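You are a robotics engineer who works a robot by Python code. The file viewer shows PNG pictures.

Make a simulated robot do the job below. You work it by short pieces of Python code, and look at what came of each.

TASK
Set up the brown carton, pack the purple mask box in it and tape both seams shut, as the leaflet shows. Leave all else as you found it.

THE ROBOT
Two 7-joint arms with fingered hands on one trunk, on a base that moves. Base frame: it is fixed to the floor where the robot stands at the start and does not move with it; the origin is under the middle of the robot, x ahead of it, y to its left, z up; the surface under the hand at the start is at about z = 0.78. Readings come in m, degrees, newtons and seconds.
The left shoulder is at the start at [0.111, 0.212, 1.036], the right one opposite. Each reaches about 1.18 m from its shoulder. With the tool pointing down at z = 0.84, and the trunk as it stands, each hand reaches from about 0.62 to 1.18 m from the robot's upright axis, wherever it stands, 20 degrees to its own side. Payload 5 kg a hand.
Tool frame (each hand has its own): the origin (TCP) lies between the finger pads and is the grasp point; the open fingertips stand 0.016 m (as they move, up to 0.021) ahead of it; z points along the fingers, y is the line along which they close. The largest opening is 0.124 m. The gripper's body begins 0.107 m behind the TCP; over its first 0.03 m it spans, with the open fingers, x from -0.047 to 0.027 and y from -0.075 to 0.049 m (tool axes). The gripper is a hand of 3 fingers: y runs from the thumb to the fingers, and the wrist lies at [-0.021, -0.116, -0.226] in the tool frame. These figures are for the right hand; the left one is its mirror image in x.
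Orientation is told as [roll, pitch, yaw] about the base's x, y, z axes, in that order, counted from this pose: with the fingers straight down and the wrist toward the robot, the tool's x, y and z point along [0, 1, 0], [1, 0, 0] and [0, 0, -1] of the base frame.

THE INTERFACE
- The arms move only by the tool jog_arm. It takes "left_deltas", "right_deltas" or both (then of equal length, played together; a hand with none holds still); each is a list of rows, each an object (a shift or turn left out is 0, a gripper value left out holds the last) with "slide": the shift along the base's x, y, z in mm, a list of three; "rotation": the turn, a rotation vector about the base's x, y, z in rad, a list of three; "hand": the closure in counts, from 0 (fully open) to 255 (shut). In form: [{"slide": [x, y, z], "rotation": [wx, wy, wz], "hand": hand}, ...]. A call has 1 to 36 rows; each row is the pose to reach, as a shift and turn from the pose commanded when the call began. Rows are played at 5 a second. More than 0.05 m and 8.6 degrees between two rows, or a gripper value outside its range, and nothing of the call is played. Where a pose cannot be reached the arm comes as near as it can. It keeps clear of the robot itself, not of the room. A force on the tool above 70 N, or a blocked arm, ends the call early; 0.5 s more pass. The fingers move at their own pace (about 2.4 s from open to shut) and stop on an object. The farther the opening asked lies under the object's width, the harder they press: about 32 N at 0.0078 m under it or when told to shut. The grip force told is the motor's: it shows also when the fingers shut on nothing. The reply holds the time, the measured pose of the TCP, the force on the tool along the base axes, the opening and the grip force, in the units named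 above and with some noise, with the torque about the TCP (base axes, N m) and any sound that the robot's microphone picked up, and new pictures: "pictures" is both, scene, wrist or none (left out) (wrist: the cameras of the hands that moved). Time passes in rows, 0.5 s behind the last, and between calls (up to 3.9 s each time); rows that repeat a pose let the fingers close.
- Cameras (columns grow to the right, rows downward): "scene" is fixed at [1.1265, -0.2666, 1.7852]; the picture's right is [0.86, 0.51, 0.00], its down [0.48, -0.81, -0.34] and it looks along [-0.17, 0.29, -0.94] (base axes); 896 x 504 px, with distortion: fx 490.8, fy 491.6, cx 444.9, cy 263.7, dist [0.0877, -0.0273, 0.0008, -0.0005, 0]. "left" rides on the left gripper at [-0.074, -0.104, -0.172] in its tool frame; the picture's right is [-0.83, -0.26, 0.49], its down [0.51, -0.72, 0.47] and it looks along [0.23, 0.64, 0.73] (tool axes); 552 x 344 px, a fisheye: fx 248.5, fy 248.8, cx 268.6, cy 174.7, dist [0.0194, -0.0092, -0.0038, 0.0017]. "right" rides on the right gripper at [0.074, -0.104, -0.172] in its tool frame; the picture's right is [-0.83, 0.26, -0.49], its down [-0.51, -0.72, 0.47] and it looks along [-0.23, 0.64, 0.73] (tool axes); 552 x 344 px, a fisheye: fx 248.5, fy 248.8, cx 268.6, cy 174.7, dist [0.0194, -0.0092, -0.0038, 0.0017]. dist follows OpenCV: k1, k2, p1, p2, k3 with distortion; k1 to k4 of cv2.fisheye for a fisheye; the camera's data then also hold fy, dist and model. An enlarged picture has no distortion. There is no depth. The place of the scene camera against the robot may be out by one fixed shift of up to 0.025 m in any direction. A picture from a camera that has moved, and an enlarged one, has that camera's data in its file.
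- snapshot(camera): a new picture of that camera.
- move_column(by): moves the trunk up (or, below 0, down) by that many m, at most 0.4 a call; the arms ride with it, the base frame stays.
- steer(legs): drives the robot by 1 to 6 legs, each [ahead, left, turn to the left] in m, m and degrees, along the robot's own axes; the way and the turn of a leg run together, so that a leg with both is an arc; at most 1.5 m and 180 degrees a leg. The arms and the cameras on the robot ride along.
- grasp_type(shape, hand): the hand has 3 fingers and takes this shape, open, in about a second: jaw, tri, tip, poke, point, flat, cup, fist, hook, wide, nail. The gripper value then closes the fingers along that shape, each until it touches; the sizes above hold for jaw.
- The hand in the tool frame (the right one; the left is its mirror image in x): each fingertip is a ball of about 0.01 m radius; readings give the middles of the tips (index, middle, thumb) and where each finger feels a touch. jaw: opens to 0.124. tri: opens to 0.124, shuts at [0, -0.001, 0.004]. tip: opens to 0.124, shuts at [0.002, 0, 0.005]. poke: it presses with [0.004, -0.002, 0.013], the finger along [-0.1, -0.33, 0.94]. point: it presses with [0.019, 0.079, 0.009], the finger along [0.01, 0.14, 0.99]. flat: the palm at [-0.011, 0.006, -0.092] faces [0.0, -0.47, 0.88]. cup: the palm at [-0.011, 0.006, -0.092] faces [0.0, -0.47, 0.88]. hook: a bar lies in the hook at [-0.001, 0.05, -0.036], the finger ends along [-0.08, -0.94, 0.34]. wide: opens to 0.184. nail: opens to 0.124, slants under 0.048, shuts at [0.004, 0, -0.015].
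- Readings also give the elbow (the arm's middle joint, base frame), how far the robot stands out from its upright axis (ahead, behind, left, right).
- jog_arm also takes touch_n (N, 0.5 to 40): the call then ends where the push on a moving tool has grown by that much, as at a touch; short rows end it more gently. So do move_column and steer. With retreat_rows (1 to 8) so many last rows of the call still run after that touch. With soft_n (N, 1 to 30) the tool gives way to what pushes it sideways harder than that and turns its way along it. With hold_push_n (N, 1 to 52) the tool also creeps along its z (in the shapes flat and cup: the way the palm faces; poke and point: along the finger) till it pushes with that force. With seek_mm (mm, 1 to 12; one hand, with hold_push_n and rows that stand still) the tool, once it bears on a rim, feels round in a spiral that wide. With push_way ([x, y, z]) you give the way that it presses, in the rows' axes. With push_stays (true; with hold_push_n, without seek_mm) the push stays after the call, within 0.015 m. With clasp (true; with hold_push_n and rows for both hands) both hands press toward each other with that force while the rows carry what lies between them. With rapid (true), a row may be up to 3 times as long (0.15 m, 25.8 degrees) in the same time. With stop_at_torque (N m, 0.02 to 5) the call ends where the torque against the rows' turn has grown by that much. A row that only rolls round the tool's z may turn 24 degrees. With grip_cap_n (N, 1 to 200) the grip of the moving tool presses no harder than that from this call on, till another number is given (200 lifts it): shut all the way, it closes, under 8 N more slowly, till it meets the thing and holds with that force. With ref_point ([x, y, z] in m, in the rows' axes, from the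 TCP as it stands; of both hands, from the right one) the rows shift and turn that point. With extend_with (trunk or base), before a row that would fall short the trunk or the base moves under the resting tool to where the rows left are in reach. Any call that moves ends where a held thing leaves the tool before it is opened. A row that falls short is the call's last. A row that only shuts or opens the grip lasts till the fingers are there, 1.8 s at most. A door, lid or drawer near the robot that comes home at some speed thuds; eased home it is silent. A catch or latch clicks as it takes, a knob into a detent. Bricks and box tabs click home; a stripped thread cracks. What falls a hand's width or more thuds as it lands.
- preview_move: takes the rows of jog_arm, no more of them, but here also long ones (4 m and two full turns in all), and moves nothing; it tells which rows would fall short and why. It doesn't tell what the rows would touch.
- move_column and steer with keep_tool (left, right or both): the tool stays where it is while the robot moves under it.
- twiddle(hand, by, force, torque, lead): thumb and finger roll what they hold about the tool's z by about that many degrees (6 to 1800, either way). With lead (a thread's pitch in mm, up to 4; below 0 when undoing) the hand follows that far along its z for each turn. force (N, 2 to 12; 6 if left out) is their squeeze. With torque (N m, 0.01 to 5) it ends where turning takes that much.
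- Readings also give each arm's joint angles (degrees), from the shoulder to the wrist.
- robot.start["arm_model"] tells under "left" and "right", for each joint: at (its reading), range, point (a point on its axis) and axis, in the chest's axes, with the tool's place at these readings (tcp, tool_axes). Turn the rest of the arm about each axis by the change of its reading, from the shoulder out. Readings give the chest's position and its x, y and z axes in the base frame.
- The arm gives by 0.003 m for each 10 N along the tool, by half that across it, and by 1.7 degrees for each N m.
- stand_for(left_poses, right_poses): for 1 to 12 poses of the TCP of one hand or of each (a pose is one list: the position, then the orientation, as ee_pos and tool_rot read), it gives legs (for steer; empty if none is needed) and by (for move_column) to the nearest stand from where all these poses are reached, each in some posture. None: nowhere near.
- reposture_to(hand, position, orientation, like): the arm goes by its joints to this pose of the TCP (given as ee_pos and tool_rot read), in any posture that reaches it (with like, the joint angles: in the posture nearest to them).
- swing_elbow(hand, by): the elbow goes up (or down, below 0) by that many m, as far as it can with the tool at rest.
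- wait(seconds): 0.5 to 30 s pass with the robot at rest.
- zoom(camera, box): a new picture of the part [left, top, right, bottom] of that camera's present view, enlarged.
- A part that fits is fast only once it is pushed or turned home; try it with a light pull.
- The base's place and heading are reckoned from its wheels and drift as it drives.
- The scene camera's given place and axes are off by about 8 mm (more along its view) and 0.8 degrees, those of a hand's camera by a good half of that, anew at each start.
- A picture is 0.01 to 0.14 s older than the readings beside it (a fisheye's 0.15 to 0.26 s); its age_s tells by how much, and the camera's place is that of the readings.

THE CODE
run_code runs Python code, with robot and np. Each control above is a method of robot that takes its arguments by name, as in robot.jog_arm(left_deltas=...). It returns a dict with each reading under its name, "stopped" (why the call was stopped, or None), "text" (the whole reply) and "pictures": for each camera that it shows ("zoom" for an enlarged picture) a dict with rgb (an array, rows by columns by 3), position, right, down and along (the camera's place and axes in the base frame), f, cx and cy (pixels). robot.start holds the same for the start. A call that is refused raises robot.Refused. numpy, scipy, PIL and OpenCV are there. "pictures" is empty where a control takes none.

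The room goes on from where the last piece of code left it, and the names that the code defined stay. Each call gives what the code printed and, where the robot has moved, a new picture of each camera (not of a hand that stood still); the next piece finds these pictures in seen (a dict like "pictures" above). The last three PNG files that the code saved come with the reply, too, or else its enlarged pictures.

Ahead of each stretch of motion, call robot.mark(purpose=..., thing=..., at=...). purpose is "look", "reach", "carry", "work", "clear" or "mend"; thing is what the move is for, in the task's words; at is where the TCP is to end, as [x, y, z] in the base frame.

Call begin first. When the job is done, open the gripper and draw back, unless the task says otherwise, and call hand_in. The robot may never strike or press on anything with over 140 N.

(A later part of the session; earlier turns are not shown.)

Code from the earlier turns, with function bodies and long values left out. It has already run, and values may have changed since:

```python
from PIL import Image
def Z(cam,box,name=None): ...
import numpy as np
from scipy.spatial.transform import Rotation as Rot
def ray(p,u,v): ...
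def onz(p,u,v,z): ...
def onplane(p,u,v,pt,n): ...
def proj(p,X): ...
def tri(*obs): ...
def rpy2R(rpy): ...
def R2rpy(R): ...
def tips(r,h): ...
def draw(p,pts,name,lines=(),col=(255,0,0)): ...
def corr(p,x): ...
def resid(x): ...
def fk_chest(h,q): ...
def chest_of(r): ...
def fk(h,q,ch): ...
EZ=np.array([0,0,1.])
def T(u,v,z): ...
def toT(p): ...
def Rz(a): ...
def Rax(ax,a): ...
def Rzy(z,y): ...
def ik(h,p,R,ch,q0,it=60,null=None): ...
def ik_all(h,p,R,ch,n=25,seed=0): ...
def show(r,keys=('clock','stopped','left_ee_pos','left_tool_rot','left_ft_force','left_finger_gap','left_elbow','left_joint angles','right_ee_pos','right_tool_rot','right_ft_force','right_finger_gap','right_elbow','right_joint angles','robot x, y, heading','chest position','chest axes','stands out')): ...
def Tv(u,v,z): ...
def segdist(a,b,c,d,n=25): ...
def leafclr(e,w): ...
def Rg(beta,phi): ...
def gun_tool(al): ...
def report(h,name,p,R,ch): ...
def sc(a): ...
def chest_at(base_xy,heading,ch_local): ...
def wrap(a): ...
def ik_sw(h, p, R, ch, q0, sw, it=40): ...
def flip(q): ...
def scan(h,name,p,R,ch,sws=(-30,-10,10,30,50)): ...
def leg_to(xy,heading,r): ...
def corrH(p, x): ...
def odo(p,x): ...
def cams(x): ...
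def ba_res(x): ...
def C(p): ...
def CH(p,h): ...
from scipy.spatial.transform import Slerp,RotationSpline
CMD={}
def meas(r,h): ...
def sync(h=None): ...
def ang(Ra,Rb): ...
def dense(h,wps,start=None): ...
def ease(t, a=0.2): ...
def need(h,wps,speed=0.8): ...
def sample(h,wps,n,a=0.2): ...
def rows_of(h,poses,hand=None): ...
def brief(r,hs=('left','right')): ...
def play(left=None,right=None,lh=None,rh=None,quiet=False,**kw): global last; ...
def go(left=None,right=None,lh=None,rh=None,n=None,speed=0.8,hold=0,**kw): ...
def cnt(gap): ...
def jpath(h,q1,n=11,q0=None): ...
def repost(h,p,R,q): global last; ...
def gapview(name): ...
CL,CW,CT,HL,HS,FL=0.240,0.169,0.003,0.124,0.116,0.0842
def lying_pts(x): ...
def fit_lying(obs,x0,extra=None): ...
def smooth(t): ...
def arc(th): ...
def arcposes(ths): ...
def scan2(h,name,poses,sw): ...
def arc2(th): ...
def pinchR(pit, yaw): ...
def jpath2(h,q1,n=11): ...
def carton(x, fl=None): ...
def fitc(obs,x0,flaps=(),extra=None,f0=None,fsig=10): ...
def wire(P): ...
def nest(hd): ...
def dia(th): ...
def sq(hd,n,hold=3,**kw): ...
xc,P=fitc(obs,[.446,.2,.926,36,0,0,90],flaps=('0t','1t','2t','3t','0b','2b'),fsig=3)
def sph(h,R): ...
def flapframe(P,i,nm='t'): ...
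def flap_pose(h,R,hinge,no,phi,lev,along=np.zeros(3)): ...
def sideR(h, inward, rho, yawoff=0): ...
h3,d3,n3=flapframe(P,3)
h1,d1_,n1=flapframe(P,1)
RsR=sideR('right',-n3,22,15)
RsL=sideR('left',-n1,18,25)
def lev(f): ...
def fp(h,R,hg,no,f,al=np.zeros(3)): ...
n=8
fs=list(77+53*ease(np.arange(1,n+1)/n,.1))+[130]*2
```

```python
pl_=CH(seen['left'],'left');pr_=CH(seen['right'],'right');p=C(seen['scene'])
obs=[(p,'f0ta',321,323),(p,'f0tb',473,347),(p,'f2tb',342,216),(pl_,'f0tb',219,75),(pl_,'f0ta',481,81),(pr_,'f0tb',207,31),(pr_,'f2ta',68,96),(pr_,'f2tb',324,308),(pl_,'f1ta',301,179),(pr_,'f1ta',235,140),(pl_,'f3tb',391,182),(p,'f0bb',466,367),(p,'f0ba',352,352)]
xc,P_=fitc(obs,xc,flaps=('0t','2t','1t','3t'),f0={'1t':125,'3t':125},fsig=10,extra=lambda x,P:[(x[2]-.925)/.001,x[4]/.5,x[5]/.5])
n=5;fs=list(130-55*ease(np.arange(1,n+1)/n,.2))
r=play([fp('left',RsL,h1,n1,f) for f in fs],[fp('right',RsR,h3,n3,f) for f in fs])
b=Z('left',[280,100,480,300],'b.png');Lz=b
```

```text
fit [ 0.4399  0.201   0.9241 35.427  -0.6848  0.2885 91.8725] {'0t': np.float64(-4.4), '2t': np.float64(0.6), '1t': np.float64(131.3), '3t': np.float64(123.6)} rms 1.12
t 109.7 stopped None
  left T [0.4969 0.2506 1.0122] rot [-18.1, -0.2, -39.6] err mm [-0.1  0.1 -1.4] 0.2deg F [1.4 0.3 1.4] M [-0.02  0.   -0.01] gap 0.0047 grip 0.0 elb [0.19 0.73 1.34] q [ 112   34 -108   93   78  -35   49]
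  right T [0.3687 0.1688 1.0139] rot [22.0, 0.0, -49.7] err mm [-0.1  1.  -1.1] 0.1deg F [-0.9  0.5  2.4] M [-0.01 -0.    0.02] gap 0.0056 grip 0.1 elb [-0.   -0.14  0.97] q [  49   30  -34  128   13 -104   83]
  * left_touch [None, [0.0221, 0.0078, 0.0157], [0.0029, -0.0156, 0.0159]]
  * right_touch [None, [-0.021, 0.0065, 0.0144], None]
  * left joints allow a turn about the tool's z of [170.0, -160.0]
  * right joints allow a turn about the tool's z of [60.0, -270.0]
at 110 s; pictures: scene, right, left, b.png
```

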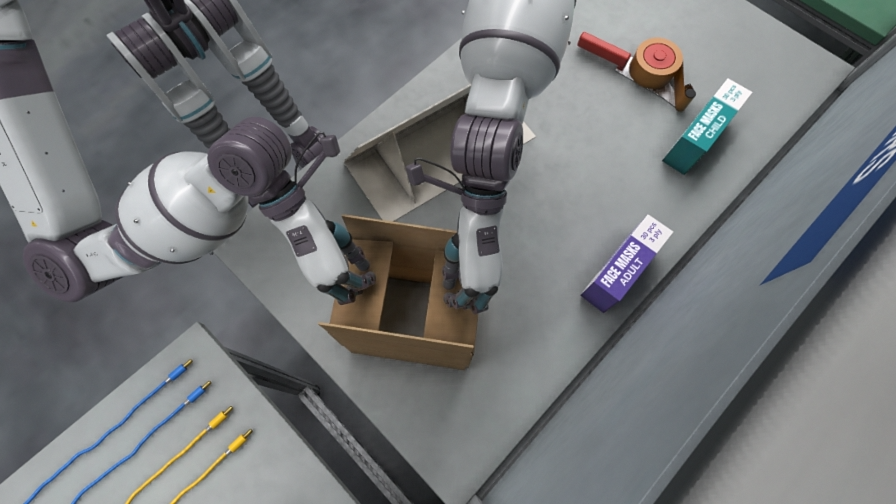

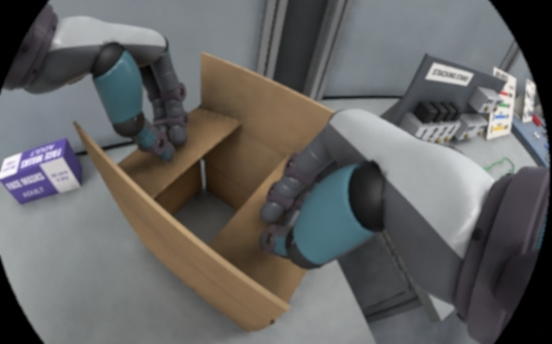

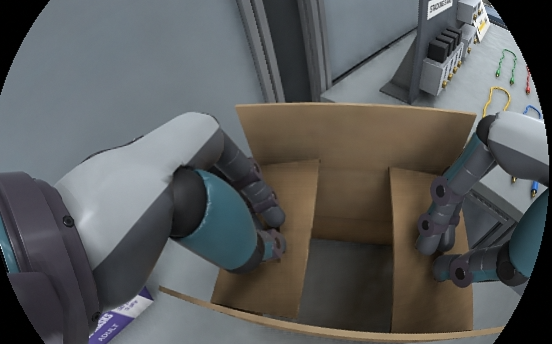

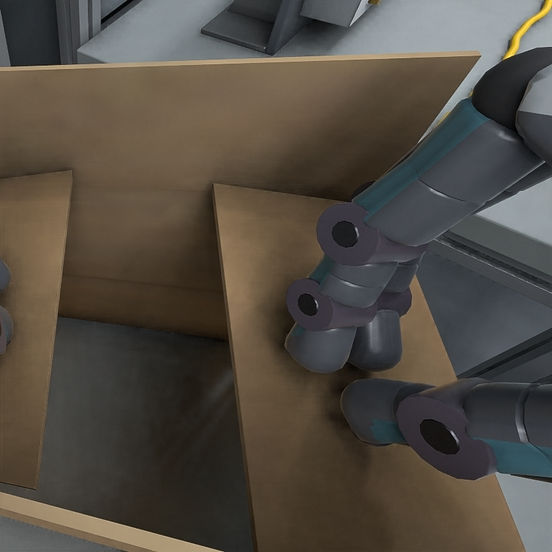

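```python
r=robot.wait(seconds=1.0);last=r;brief(r)
pl_=CH(seen['left'],'left');pr_=CH(seen['right'],'right');p=C(seen['scene']);lz=CH(Lz,'left')
obs=[(p,'f0ta',320,324),(p,'f0tb',473,347),(p,'f2tb',342,217),(pl_,'f0tb',235,105),(pl_,'f0ta',476,114),(pr_,'f0tb',202,54),(pr_,'f2ta',74,122),(pr_,'f2tb',289,307),(lz,'f1ta',72,171),(pr_,'f1ta',240,122),(lz,'f3tb',213,184),(p,'f3ta',392,241),(p,'f0bb',466,367),(p,'f0ba',352,352)]
xc,P_=fitc(obs,xc,flaps=('0t','2t','1t','3t'),f0={'1t':75,'3t':75},fsig=10,extra=lambda x,P:[(x[2]-.925)/.001,x[4]/.5,x[5]/.5])
```

```text
t 110.7 stopped None
  left T [0.4968 0.2509 1.0118] rot [-18.1, -0.2, -39.6] err mm [-0.2  0.4 -1.8] 0.2deg F [ 0.3 -0.3  2.1] M [0.01 0.01 0.02] gap 0.0014 grip 0.1 elb [0.19 0.73 1.34] q [ 112   34 -108   93   78  -35   49]
  right T [0.3686 0.1688 1.0138] rot [22.0, 0.0, -49.7] err mm [-0.2  1.  -1.2] 0.1deg F [-0.7 -0.1  2.5] M [-0.04  0.02 -0.01] gap 0.0049 grip 0.1 elb [-0.   -0.14  0.97] q [  49   30  -34  128   13 -104   83]
  * left_mean force [0.25, 0.26, 1.14]
  * left_touch [None, [0.0221, 0.0068, 0.0161], [0.0084, -0.0162, 0.0153]]
  * right_mean force [-1.09, -0.04, 2.02]
  * right_touch [None, [-0.0209, 0.0078, 0.0157], None]
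fit [ 0.4409  0.2029  0.9245 36.0245  0.1114  0.1016 90.7213] {'0t': np.float64(-3.8), '2t': np.float64(0.9), '1t': np.float64(76.7), '3t': np.float64(79.3)} rms 0.83
at 111 s; pictures: scene, left
```

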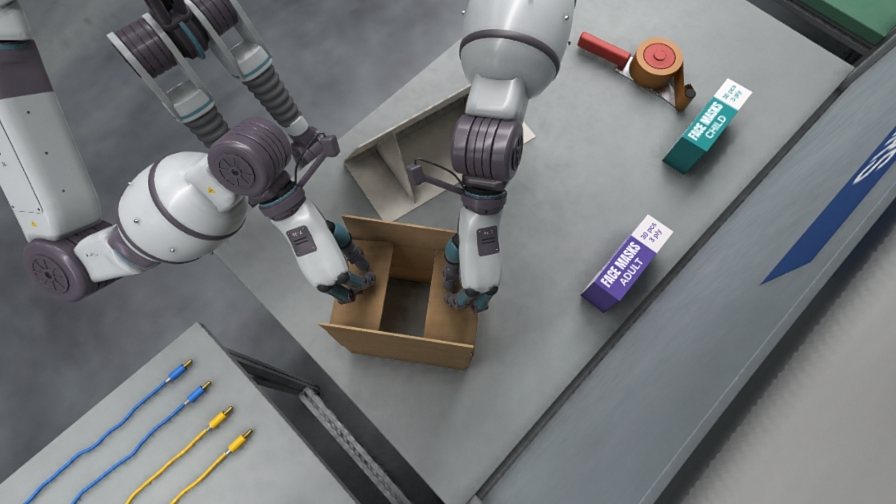

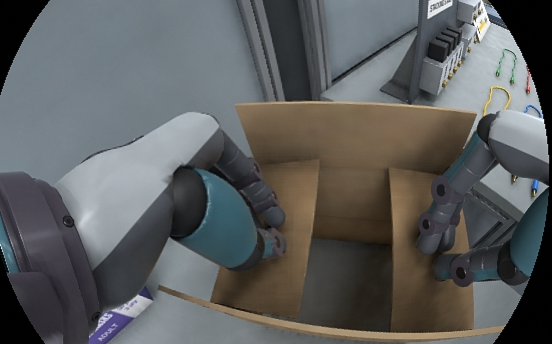

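```python
P=carton([xc[0],xc[1],.9255,xc[3],0,0,90]);l_,m_,cc=P['l'],P['m'],P['c'].copy();cc[2]=0
def Cp(l,m,z): return cc+l*l_+m*m_+z*EZ
def toC(p): return np.array([(p-cc)@l_,(p-cc)@m_,p[2]])
RhR=sideR('right',m_,4);RlL=sideR('left',-m_,36)
h2,d2,n2=flapframe(P,2);h0,d0v,n0=flapframe(P,0)
sL=fp('left',RlL,h2,n2,-10,-0.03*l_)
robot.mark(purpose='reach',thing='brown carton',at=[float(x) for x in Cp(0,-.038,1.0)])
pr0,Rr0=CMD['right'];pl0,Rl0=CMD['left']
def mix(Ra,Rb,t):return Slerp([0,1],Rot.from_matrix([Ra,Rb]))(t).as_matrix()
wr=[(pr0+n3*.008+EZ*.05,Rr0),(Cp(-.06,-.015,1.11),mix(Rr0,RhR,.3)),(Cp(0,-.038,1.095),RhR)]
wl=[(pl0+n1*.008+EZ*.05,Rl0),(Cp(.06,.05,1.125),mix(Rl0,RlL,.3)),(Cp(.0,.125,1.10),mix(Rl0,RlL,.8)),(sL[0],RlL)]
n=20;L=sample('left',wl,n);Rr=sample('right',wr,n)
print(robot.preview_move(left_deltas=rows_of('left',L),right_deltas=rows_of('right',Rr))['text'])
r=play(L,Rr,None,[248]*5+[0]*15)
Lz=Z('scene',[305,200,505,375],'a.png')
```

```text
every row is in reach
left fingertips at the last pose, as now bent (base frame): [[0.897, -0.014, 1.054], [0.89, 0.005, 1.039], [0.873, -0.015, 1.049]]
right fingertips at the last pose, as now bent (base frame): [[0.987, -0.126, 1.088], [0.996, -0.149, 1.086], [0.969, -0.143, 1.089]]
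t 115.3 stopped None
  left T [0.339  0.2745 1.0531] rot [-35.9, 0.0, 21.7] err mm [ 1.5 -0.9 -1.1] 0.1deg F [0.7 0.2 0.7] M [0.01 0.02 0.01] gap 0.005 grip 0.1 elb [0.16 0.76 1.3 ] q [ 107   38 -103  132   30  -87  150]
  right T [0.4643 0.1741 1.0924] rot [4.0, -0.1, 21.9] err mm [ 1.   1.9 -2.6] 0.2deg F [-1.2 -0.4 -1.2] M [-0.05 -0.02 -0.03] gap 0.1151 grip 0.0 elb [ 0.1  -0.16  1.08] q [ 70  32 -35 103  58 -86   9]
  * left joints allow a turn about the tool's z of [360.0, -50.0]
  * right joints allow a turn about the tool's z of [160.0, -180.0]
at 115 s; pictures: scene, right, left, a.png
```

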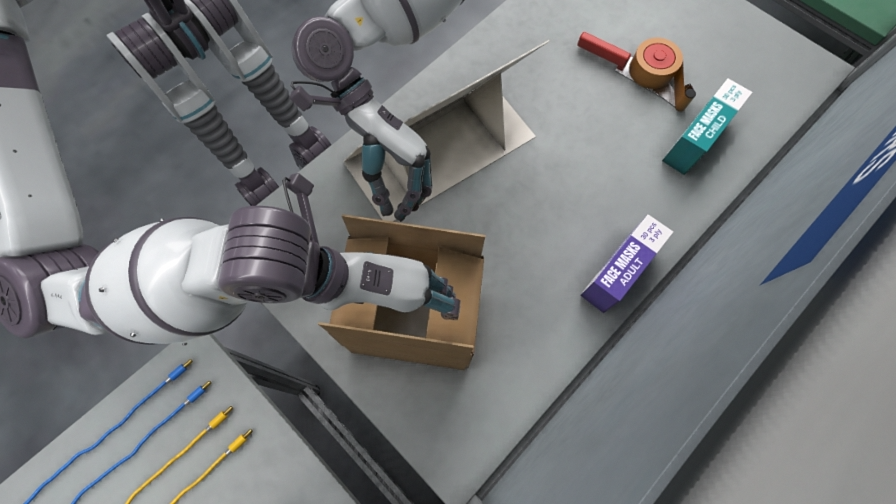

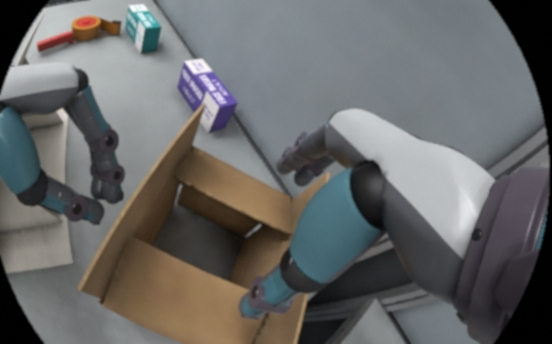

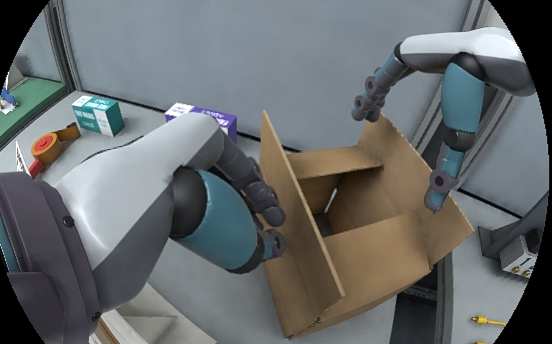

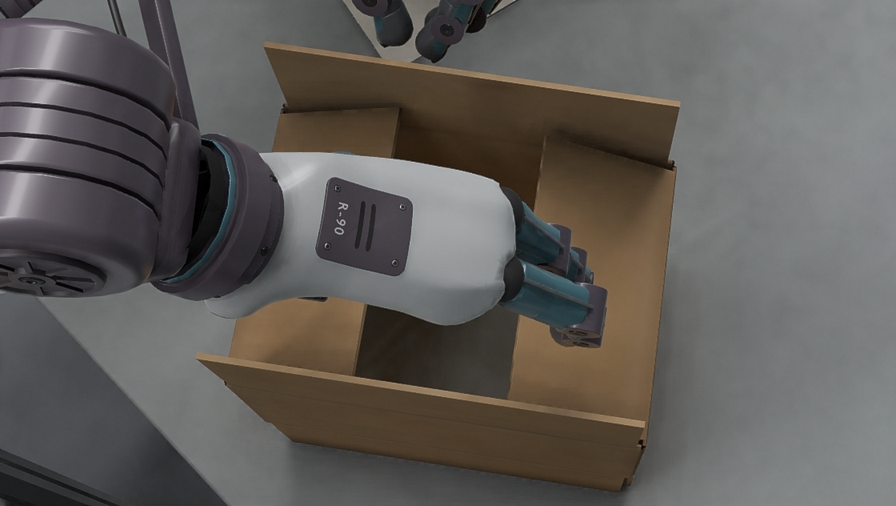

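```python
pl_=CH(seen['left'],'left');pr_=CH(seen['right'],'right');p=C(Lz)
obs=[(p,'f0ta',196,356),(p,'f0tb',644,424),(p,'f2tb',265,45),(p,'f2ta',680,103),(p,'f3ta',399,107),(p,'f1tb',545,135),(p,'f0bb',622,491),(p,'f0ba',293,440),(pl_,'f2ta',264,111),(pl_,'f2tb',343,294),(pl_,'f0ta',473,230),(pr_,'f2tb',80,291),(pr_,'f2ta',202,106),(pr_,'f3ta',134,238),(pr_,'f1tb',177,177)]
xc,P_=fitc(obs,xc,flaps=('0t','2t','1t','3t'),f0={'1t':65,'3t':65},fsig=10,extra=lambda x,P:[(x[2]-.925)/.001,x[4]/.5,x[5]/.5])
P=carton([xc[0],xc[1],.9255,xc[3],0,0,90]);l_,m_,cc=P['l'],P['m'],P['c'].copy();cc[2]=0
h2,d2,n2=flapframe(P,2);h0,d0v,n0=flapframe(P,0)
ZS=.9255+HS/2+CT;ZL=.9255+HL/2+CT;print(ZS,ZL)
robot.mark(purpose='work',thing='brown carton',at=[float(x) for x in Cp(0,-.038,ZS+.012)])
r=go(right=[(Cp(0,-.038,ZS+.0115),RhR)],n=9,hold=2)
print([toC(x) for x in tips(r,'right')])
```

```text
fit [ 0.4422  0.1978  0.9253 36.1083  0.3238  0.173  91.2086] {'0t': np.float64(0.0), '2t': np.float64(-2.9), '1t': np.float64(66.7), '3t': np.float64(64.0)} rms 1.88
0.9865 0.9905
t 118.1 stopped None
  right T [0.4651 0.1675 0.9953] rot [3.9, -0.2, 21.7] err mm [ 0.6  0.4 -2.7] 0.2deg F [-1.1 -0.3  3.5] M [-0.02 -0.03  0.04] gap 0.1118 grip 0.1 elb [ 0.06 -0.17  1.04] q [ 63  33 -36 101  55 -78   6]
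  * left_mean force [0.03, 0.18, 0.08]
  * right_mean force [0.02, 0.44, 4.2]
  * right_touch [None, [-0.0206, 0.0746, 0.0161], [-0.0027, -0.0744, 0.0106]]
  * right joints allow a turn about the tool's z of [150.0, -180.0]
[array([ 0.0711, -0.0287,  0.9924]), array([ 0.0718, -0.0529,  0.9895]), array([-0.0706, -0.0377,  0.9941])]
at 118 s; pictures: scene, right
```

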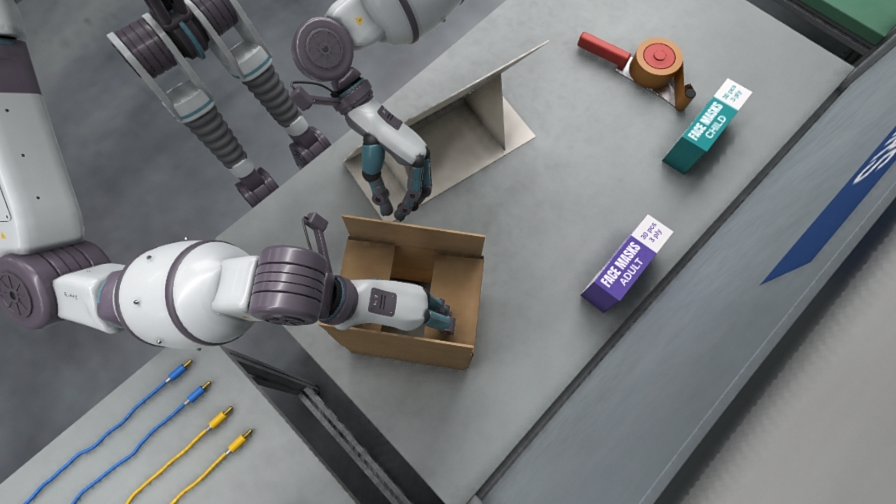

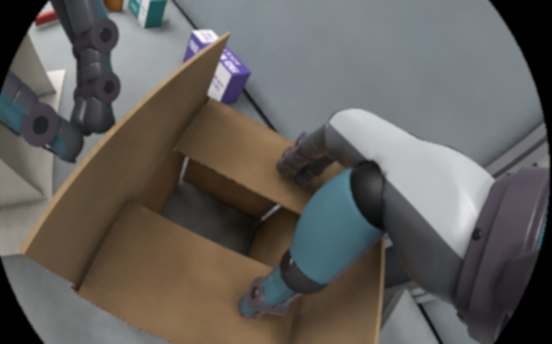

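```python
def lev(f):return .076-.01*np.radians(max(f,0))
robot.mark(purpose='work',thing='brown carton',at=[float(x) for x in fp('left',RlL,h2,n2,88,-0.03*l_)[0]])
n=14;fs=list(-10+98*ease(np.arange(1,n+1)/n,.12))+[88]*2
r=play([fp('left',RlL,h2,n2,f,-0.03*l_) for f in fs],None)
print([toC(x) for x in tips(r,'left')])
Lz=Z('scene',[305,200,505,375],'a.png')
```

```text
t 121.8 stopped None
  left T [0.3883 0.2028 1.0147] rot [-35.9, 0.0, 21.7] err mm [-0.3  1.2 -0.6] 0.1deg F [-3.   2.1  0.8] M [ 0.   -0.01  0.  ] gap 0.0043 grip 0.2 elb [0.2  0.69 1.28] q [ 104   28 -103  120   29  -84  150]
  * left_mean force [-2.1, 2.87, 1.65]
  * left_touch [[-0.0135, 0.0116, 0.0155], None, None]
  * right_mean force [1.15, -1.39, 3.51]
  * right_touch [None, [-0.0211, 0.0749, 0.0157], [-0.0045, -0.0727, 0.0117]]
  * left joints allow a turn about the tool's z of [360.0, -60.0]
[array([-0.031 ,  0.0265,  1.0151]), array([-0.0289,  0.0454,  1.0013]), array([-0.0523,  0.034 ,  1.0127])]
at 122 s; pictures: scene, left, a.png
```

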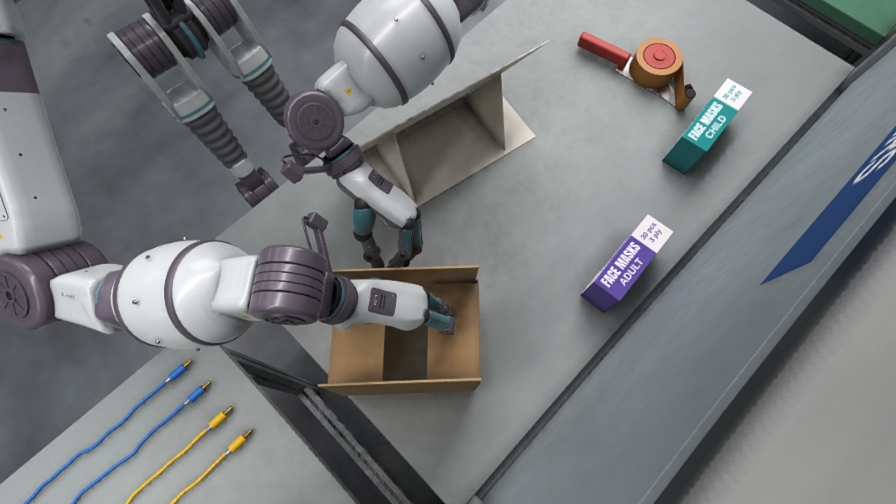

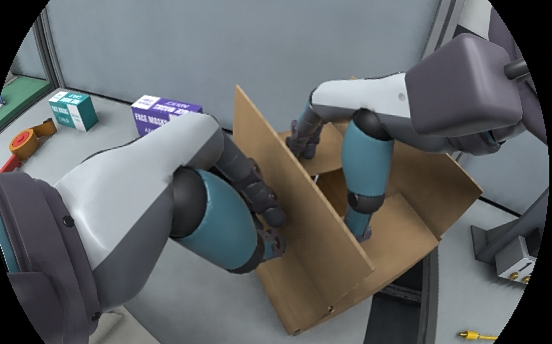

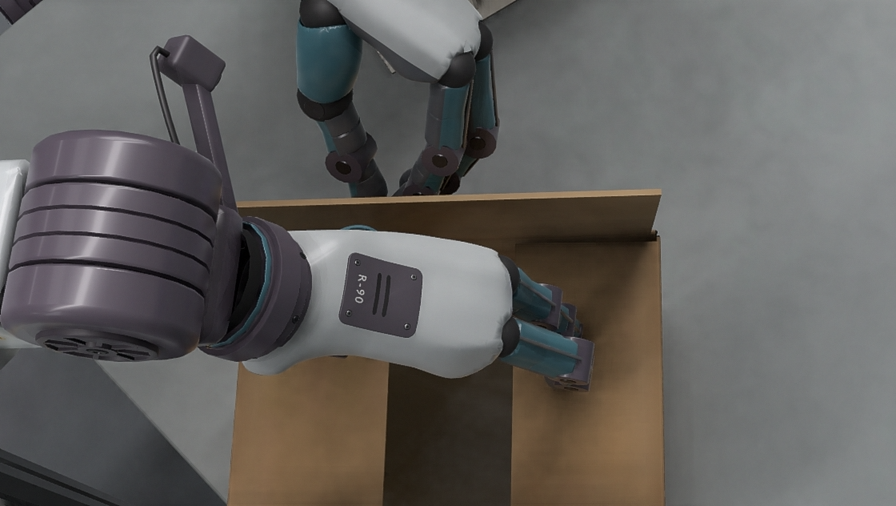

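```python
Lz=Z('scene',[300,240,510,410],'a.png')
Rs=robot.snapshot(camera='right')['pictures']['right'];Image.fromarray(Rs['rgb']).save('b.png');Ls=seen['left']
```

```text
at 124 s; pictures: a.png, b.png
```

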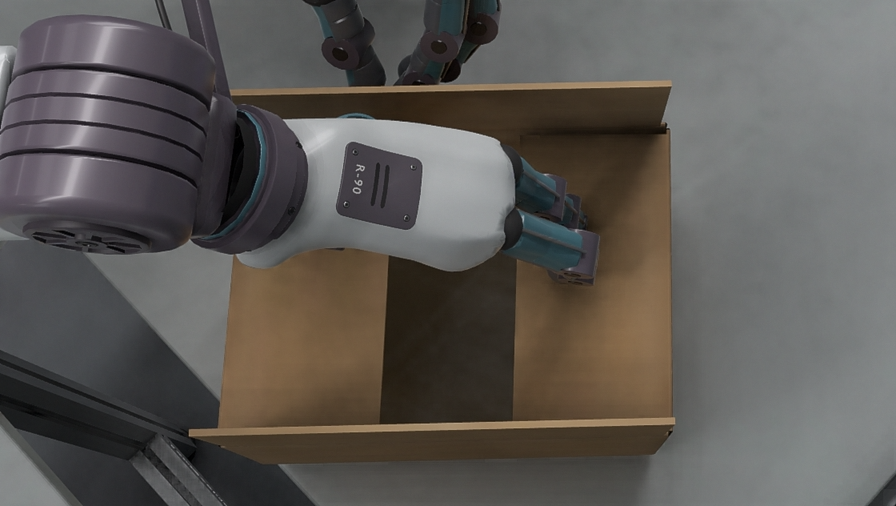

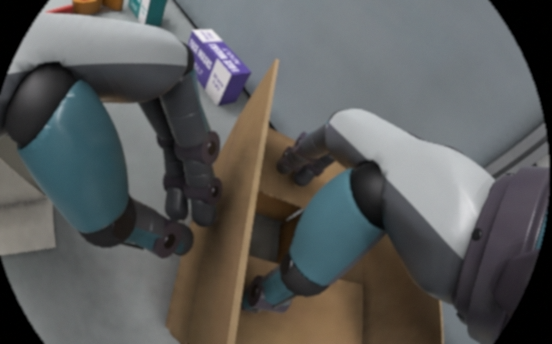

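```python
pl_=CH(Ls,'left');pr_=CH(Rs,'right');p=C(Lz)
obs=[(p,'f0ta',189,432),(p,'f0tb',675,421),(p,'f2ta',671,84),(p,'f0bb',654,453),(p,'w1tb',669,130),(pl_,'f2ta',237,86),(pl_,'f2tb',374,268),(pl_,'f0ta',483,192),(pr_,'f2ta',277,60),(pl_,'w2tb',330,311)]
xc,P_=fitc(obs,[.47,.13,.925,45,0,0,90],flaps=('0t','2t'),fsig=20,extra=lambda x,P:[(x[2]-.925)/.002,x[4]/2,x[5]/1])
print([toT(c) for c in P_['cs']]);print([[round((x-P_['c'])@P_[k],4) for k in('l','m','up')] for x in tips(last,'right')])
draw(pl_,[],'a.png',wire(P_))
```

```text
fit [ 0.4898  0.1505  0.9248 46.3668  0.3992 -0.6937 88.0658] {'0t': np.float64(-1.3), '2t': np.float64(2.7)} rms 1.85
[array([0.4662, 0.0033, 0.9227]), array([0.6318, 0.177 , 0.9256]), array([0.5135, 0.2977, 0.9268]), array([0.3479, 0.124 , 0.9239])]
[[np.float64(0.0668), np.float64(0.0267), np.float64(0.0671)], [np.float64(0.0644), np.float64(0.0021), np.float64(0.0641)], [np.float64(-0.0708), np.float64(0.0432), np.float64(0.0697)]]
at 124 s; pictures: a.png
```

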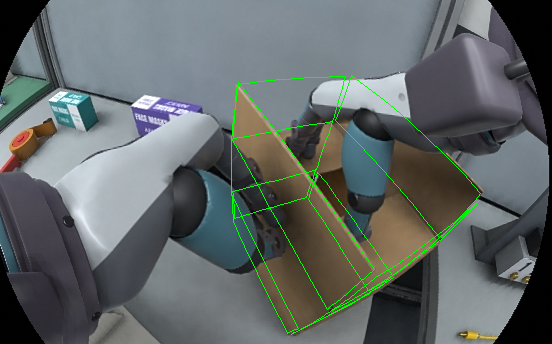

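```python
def setframe(x):
    global P,l_,m_,cc,h2,d2,n2,h0,d0v,n0
    P=carton([x[0],x[1],x[2],x[3],0,0,90]);l_,m_,cc=P['l'],P['m'],P['c'].copy();cc[2]=0
    h2,d2,n2=flapframe(P,2);h0,d0v,n0=flapframe(P,0)
setframe([xc[0],xc[1],.9255,xc[3]])
RhR=sideR('right',m_,4);RlL=sideR('left',-m_,36,-8)
midL=np.array([.016,.0115,.005])
def edge_pose(R,ball,hinge,no,phi,al,pre=0.0,nang=68):
    f=np.radians(phi);fd=EZ*np.cos(f)-no*np.sin(f);fo=no*np.cos(f)+EZ*np.sin(f)
    a=np.radians(max(nang,phi));nrm=no*np.cos(a)+EZ*np.sin(a)
    c=hinge+al+(FL-pre-0.01*np.radians(max(0,phi-nang)))*fd+CT*fo+0.0105*nrm
    return (c-R@ball,R)
eL=edge_pose(RlL,midL,h2,n2,0,-0.01*l_)
robot.mark(purpose='mend',thing='brown carton',at=[float(x) for x in eL[0]])
pr0,Rr0=CMD['right'];pl0,Rl0=CMD['left']
wr=[(pr0+EZ*.035,Rr0),(Cp(0,-.036,1.035),RhR),(Cp(0,-.038,ZS+.0135),RhR)]
wl=[(pl0+m_*.02+EZ*.02,Rl0),(eL[0]+m_*.028+EZ*.005,RlL),(eL[0]+m_*.004+EZ*.012,RlL),(eL[0]+EZ*.011,RlL)]
r=go(left=wl,right=wr,n=12,hold=1)
Lz=Z('scene',[300,240,510,410],'a.png');Lw=Z('left',[225,130,385,290],'b.png')
```

```text
t 127.3 stopped None
  left T [0.4146 0.1905 1.1029] rot [-36.2, -0.1, 24.3] err mm [ 0.6 -0.8 -3. ] 0.3deg F [ 0.4  0.4 -0.5] M [0.02 0.05 0.  ] gap 0.0054 grip 0.0 elb [0.21 0.67 1.33] q [110  26 -98 118  38 -88 148]
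  right T [0.5169 0.1252 0.9982] rot [4.1, -0.1, 32.1] err mm [-0.4  0.9 -1.8] 0.1deg F [-0.8 -0.7  3.3] M [ 0.02 -0.1   0.01] gap 0.1198 grip 0.1 elb [ 0.09 -0.17  1.07] q [ 68  33 -36  88  66 -78 -14]
  * right_touch [None, [-0.0221, 0.0745, 0.0159], [-0.0008, -0.0719, 0.012]]
  * left joints allow a turn about the tool's z of [360.0, -50.0]
  * right joints allow a turn about the tool's z of [180.0, -150.0]
at 127 s; pictures: scene, right, left, a.png, b.png
```

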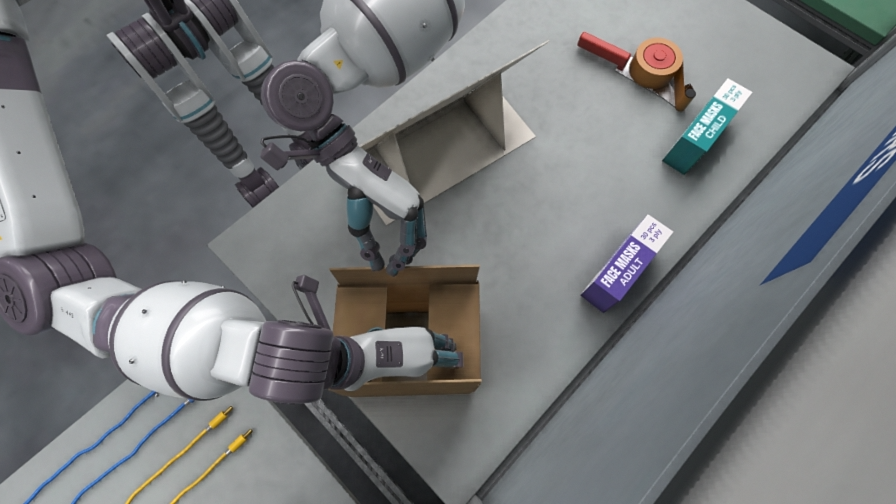

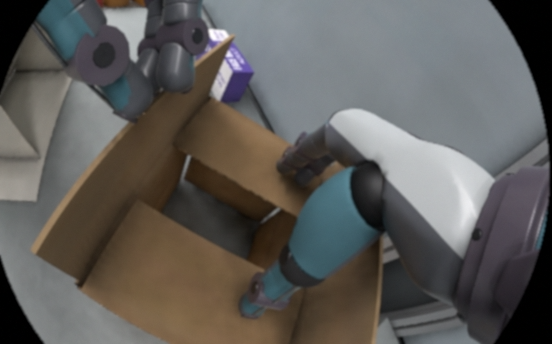

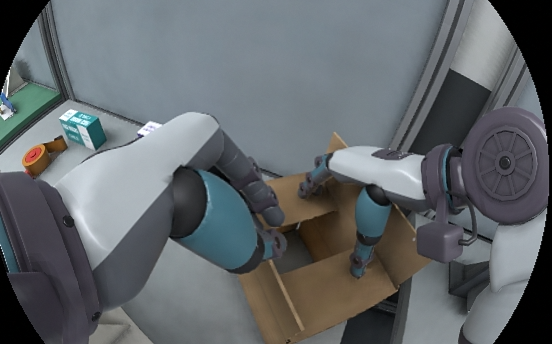

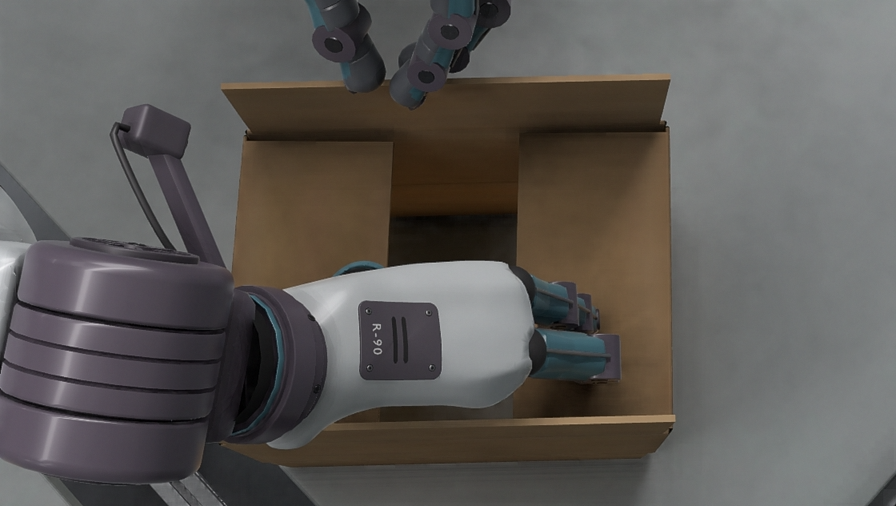

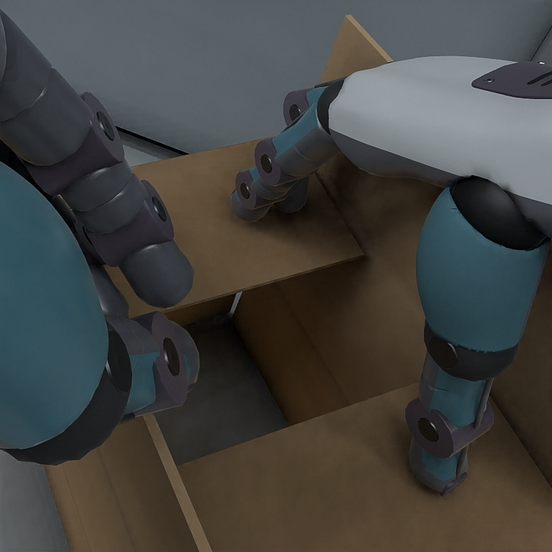

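```python
pl_=CH(seen['left'],'left');pr_=CH(seen['right'],'right');p=C(Lz)
A_,e=tri((p,221,86),(pl_,303,330),(pr_,34,252));print(toC(A_),e)
B_,e=tri((p,671,77),(pr_,234,38));print(toC(B_),e)
print(toC(onz(p,221,86,1.0717)),toC(onz(p,671,77,1.0717)))
print([toC(x) for x in tips(last,'left')])
```

```text
[-0.1138  0.0839  1.0746] [0.0032 0.0008 0.0026]
[0.1206 0.0849 1.0663] [0.0026 0.0026]
[-0.1148  0.0882  1.0717] [0.12   0.0857 1.0717]
[array([-0.0131,  0.072 ,  1.105 ]), array([-0.0101,  0.09  ,  1.0895]), array([-0.0349,  0.0819,  1.1009])]
at 127 s; pictures: none, as the robot has not moved
```

```python
CMD['left']=(CMD['left'][0]+Tv(0.0005,-0.0005,-0.0025),CMD['left'][1])
def prel(f):return 0.0025*np.clip(1-f/55,0,1)
al=-0.01*l_
robot.mark(purpose='work',thing='brown carton',at=[float(x) for x in edge_pose(RlL,midL,h2,n2,88,al)[0]])
L=[edge_pose(RlL,midL,h2,n2,0,al,-0.003),edge_pose(RlL,midL,h2,n2,0,al,0.0005),edge_pose(RlL,midL,h2,n2,0,al,0.0025)]+[edge_pose(RlL,midL,h2,n2,f,al,prel(f)) for f in(2,6,12,19,26,33,38,40,40,40)]
r=play(L,None)
```

```text
t 130.4 stopped None
  left T [0.4531 0.1561 1.0802] rot [-36.1, -0.1, 24.3] err mm [-0.2  2.3  3.6] 0.3deg F [-2.6  0.2  5.5] M [ 0.02  0.03 -0.02] gap 0.0042 grip 0.1 elb [0.23 0.63 1.31] q [108  21 -98 109  36 -85 146]
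  * left_mean force [-1.79, 1.35, 5.91]
  * left_touch [None, [0.0117, 0.007, 0.0151], None]
  * right_mean force [-0.32, -0.35, 3.4]
  * right_touch [None, [-0.0214, 0.0755, 0.0162], [-0.0013, -0.07, 0.0125]]
  * left joints allow a turn about the tool's z of [360.0, -60.0]
at 130 s; pictures: scene, right, left
```

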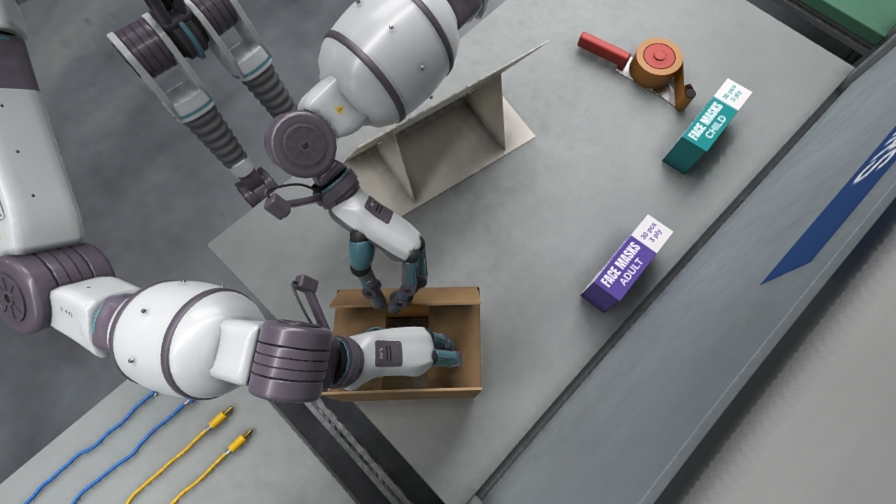

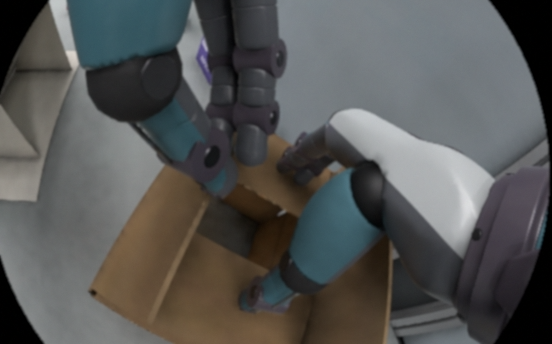

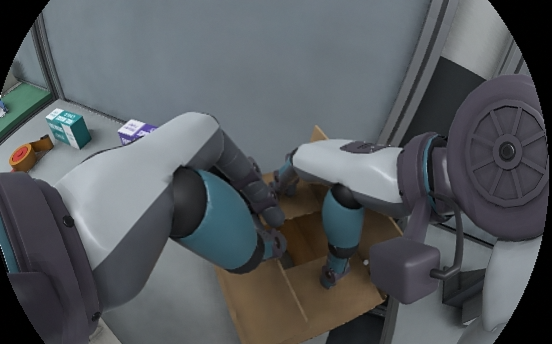

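```python
RlL2=sideR('left',-m_,44,-8)
L=[edge_pose(mix(RlL,RlL2,t),midL,h2,n2,40+23*t,al,prel(40+23*t)) for t in ease(np.arange(1,6)/5,.2)]
r=play(L,None)
RlR=sideR('right',m_,42);midR=np.array([-.016,.0115,.005]);alR=0.075*l_
eR=edge_pose(RlR,midR,h0-0.003*m_,n0,0,alR)
robot.mark(purpose='reach',thing='brown carton',at=[float(x) for x in eR[0]])
pr0,Rr0=CMD['right']
wr=[(pr0+EZ*.05-m_*.006,mix(Rr0,RlR,.05)),(Cp(0.02,-.06,1.105),mix(Rr0,RlR,.45)),(eR[0]+EZ*.02,RlR),(eR[0]+EZ*.012,RlR)]
n=16;Rr=sample('right',wr,n)
r=play(None,Rr+[Rr[-1]],None,[0]*3+[248]*(n-2));brief(r,['left'])
Lz=Z('scene',[300,240,510,430],'a.png')
Ls=robot.snapshot(camera='left')['pictures']['left'];Image.fromarray(Ls['rgb']).save('b.png')
```

```text
t 133.7 stopped None
  left T [0.4665 0.1415 1.057 ] rot [-43.7, -0.2, 24.2] err mm [-1.7  1.5  4.2] 0.4deg F [-1.5  0.7  5.1] M [0.05 0.   0.03] gap 0.0041 grip 0.1 elb [0.23 0.64 1.28] q [ 104   21 -100  108   27  -80  152]
  * left_touch [None, [0.0216, 0.0085, 0.0166], None]
  * right_touch [None, [-0.0204, 0.0744, 0.0167], [-0.005, -0.0723, 0.0125]]
  * left joints allow a turn about the tool's z of [110.0, -70.0]
t 137.6 stopped None
  right T [0.5956 0.1364 1.1056] rot [42.0, -0.3, 31.7] err mm [-0.3 -0.7 -2.3] 0.5deg F [ 0.3 -0.1 -0.4] M [ 0.01  0.01 -0.02] gap 0.0287 grip 0.0 elb [ 0.2  -0.06  1.19] q [ 87  18 -28  40  87 -94 -20]
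  * left_touch [None, [0.0199, 0.0093, 0.0145], None]
  * right joints allow a turn about the tool's z of [120.0, -10.0]
t 137.6 stopped None
  left T [0.4682 0.1408 1.0545] rot [-43.7, -0.2, 24.1] err mm [0.  0.8 1.7] 0.4deg F [-0.6  1.8  3.6] M [0.08 0.04 0.01] gap 0.0052 grip 0.0 elb [0.23 0.64 1.28] q [ 104   21 -100  108   27  -80  152]
  * left_touch [None, [0.0199, 0.0093, 0.0145], None]
  * right joints allow a turn about the tool's z of [120.0, -10.0]
at 138 s; pictures: scene, right, left, a.png, b.png
```

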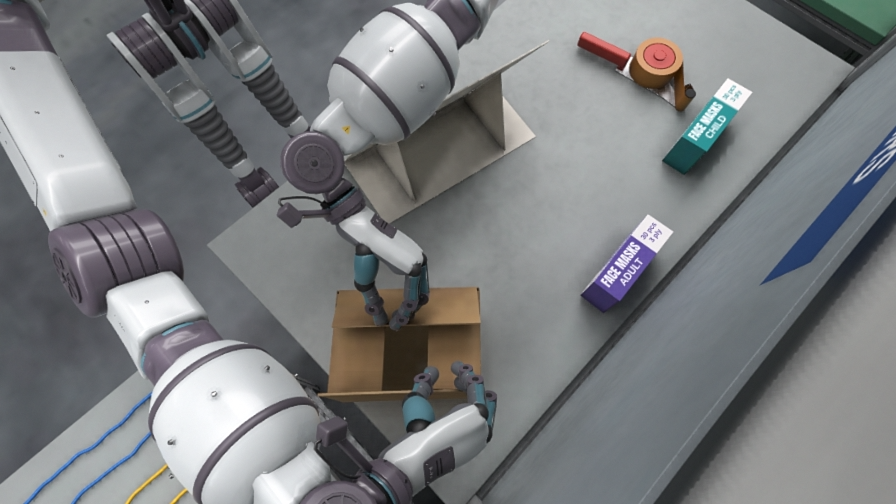

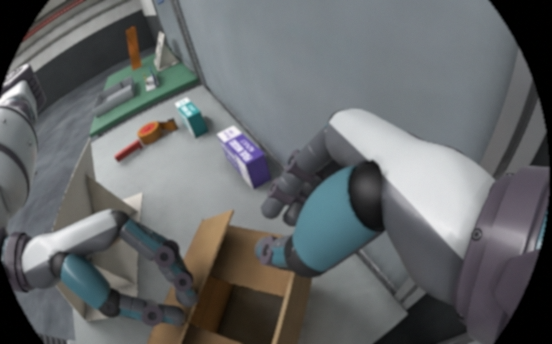

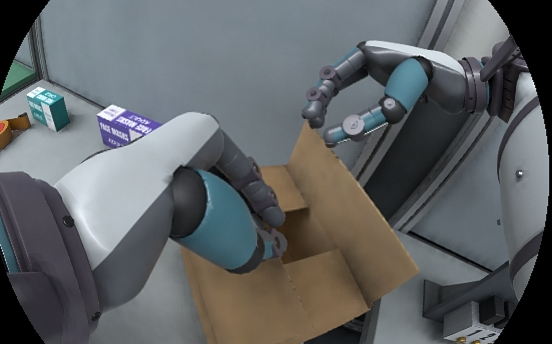

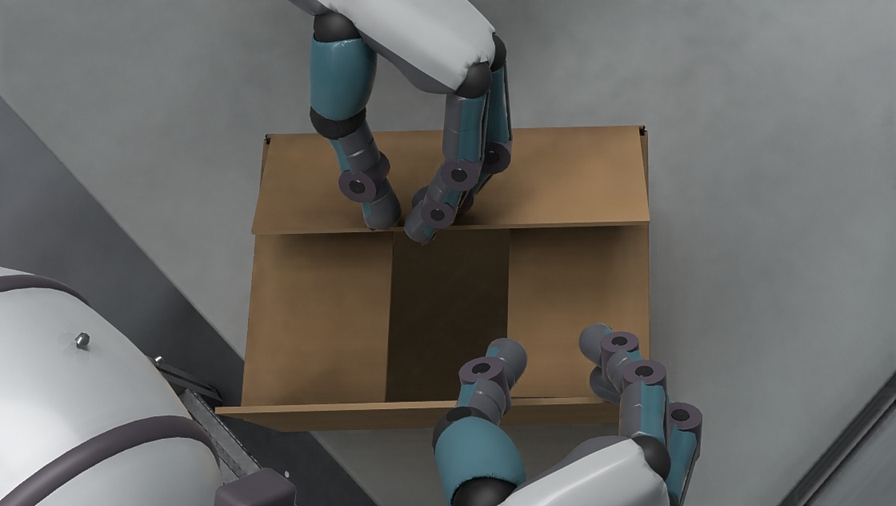

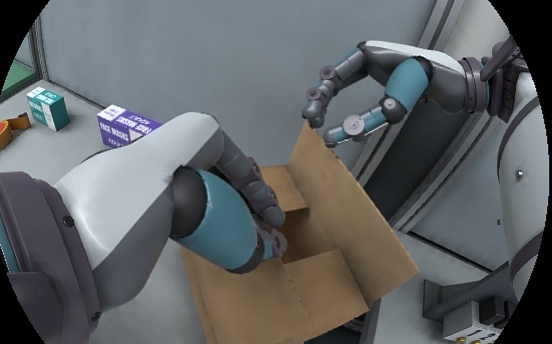

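```python
pl_=CH(Ls,'left');pr_=CH(seen['right'],'right');p=C(Lz)
obs=[(p,'f0ta',214,410),(p,'f2ta',649,222),(p,'f2tb',252,233),(p,'w2ta',646,127),(p,'w2tb',265,135),(pl_,'f0ta',419,270),(pl_,'f0tb',307,120),(pr_,'f2ta',233,210)]
xc,P_=fitc(obs,xc,flaps=('0t','2t'),f0={'2t':60},fsig=20,extra=lambda x,P:[(x[2]-.925)/.002,x[4]/2,x[5]/1])
print([toT(c) for c in P_['cs']]);print(toC(P_['f0ta']),toC(P_['f0tb']),toC(P_['f2ta']),toC(P_['f2tb']))
print([toC(onz(p,u,v,1.0717)) for u,v in((214,410),(440,405),(595,401))])
print([toC(x) for x in tips(last,'right')],[toC(x) for x in tips(last,'left')])
```

```text
fit [ 0.4966  0.1409  0.9264 45.9175 -0.3558  0.4901 87.7288] {'0t': np.float64(-2.9), '2t': np.float64(57.3)} rms 0.95
[array([ 0.4714, -0.0064,  0.928 ]), array([0.6384, 0.166 , 0.926 ]), array([0.5217, 0.2883, 0.9249]), array([0.3548, 0.1159, 0.9269])]
[-0.122  -0.0998  1.074 ] [ 0.1119 -0.1017  1.072 ] [0.1191 0.0026 1.034 ] [-0.1149  0.0045  1.036 ]
[array([-0.1231, -0.0991,  1.0717]), array([-0.0024, -0.1006,  1.0717]), array([ 0.0807, -0.1013,  1.0717])]
[array([ 0.0806, -0.0768,  1.1089]), array([ 0.0877, -0.095 ,  1.0917]), array([ 0.0351, -0.084 ,  1.1026])] [array([-0.0121, -0.0008,  1.0577]), array([-0.0088,  0.0149,  1.0404]), array([-0.0339,  0.0085,  1.0527])]
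at 138 s; pictures: none, as the robot has not moved
```

```python
setframe([xc[0],xc[1],.926,xc[3]]);ZL=.926+HL/2+CT
CMD['right']=(CMD['right'][0]+Tv(-0.0003,-0.0007,-0.002),CMD['right'][1])
alR=0.075*l_
def eRp(f,pre):return edge_pose(RlR,midR,h0,n0,f,alR,pre,72)
def prelR(f):return 0.004*np.clip(1-(f+3)/60,0,1)
robot.mark(purpose='work',thing='brown carton',at=[float(x) for x in eRp(88,0)[0]])
Rr=[eRp(-3,-0.008),eRp(-3,-0.005),eRp(-3,-0.002),eRp(-3,0.002),eRp(-3,0.004)]+[eRp(f,prelR(f)) for f in(-1,3,9,16,24,32,40,47,53,58,60,60)]
r=play(None,Rr);brief(r,['left'])
Lz=Z('scene',[300,240,510,430],'a.png')
```

```text
t 141.8 stopped None
  right T [0.545  0.1806 1.0566] rot [42.0, 0.0, 31.9] err mm [-1.4 -0.4 -0.5] 0.2deg F [0.5 0.  0.2] M [-0.03  0.02  0.02] gap 0.0032 grip 0.0 elb [ 0.16 -0.08  1.1 ] q [ 76  20 -28  58  87 -90 -12]
  * left_touch [None, [0.0207, 0.0082, 0.0145], None]
  * right joints allow a turn about the tool's z of [140.0, -40.0]
t 141.8 stopped None
  left T [0.4681 0.1405 1.0544] rot [-43.7, -0.2, 24.2] err mm [-0.1  0.5  1.6] 0.4deg F [-2.1  2.1  2.9] M [ 0.07 -0.    0.02] gap 0.0052 grip 0.1 elb [0.22 0.64 1.28] q [ 104   21 -100  108   27  -80  152]
  * left_touch [None, [0.0207, 0.0082, 0.0145], None]
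  * right joints allow a turn about the tool's z of [140.0, -40.0]
at 142 s; pictures: scene, right, a.png
```

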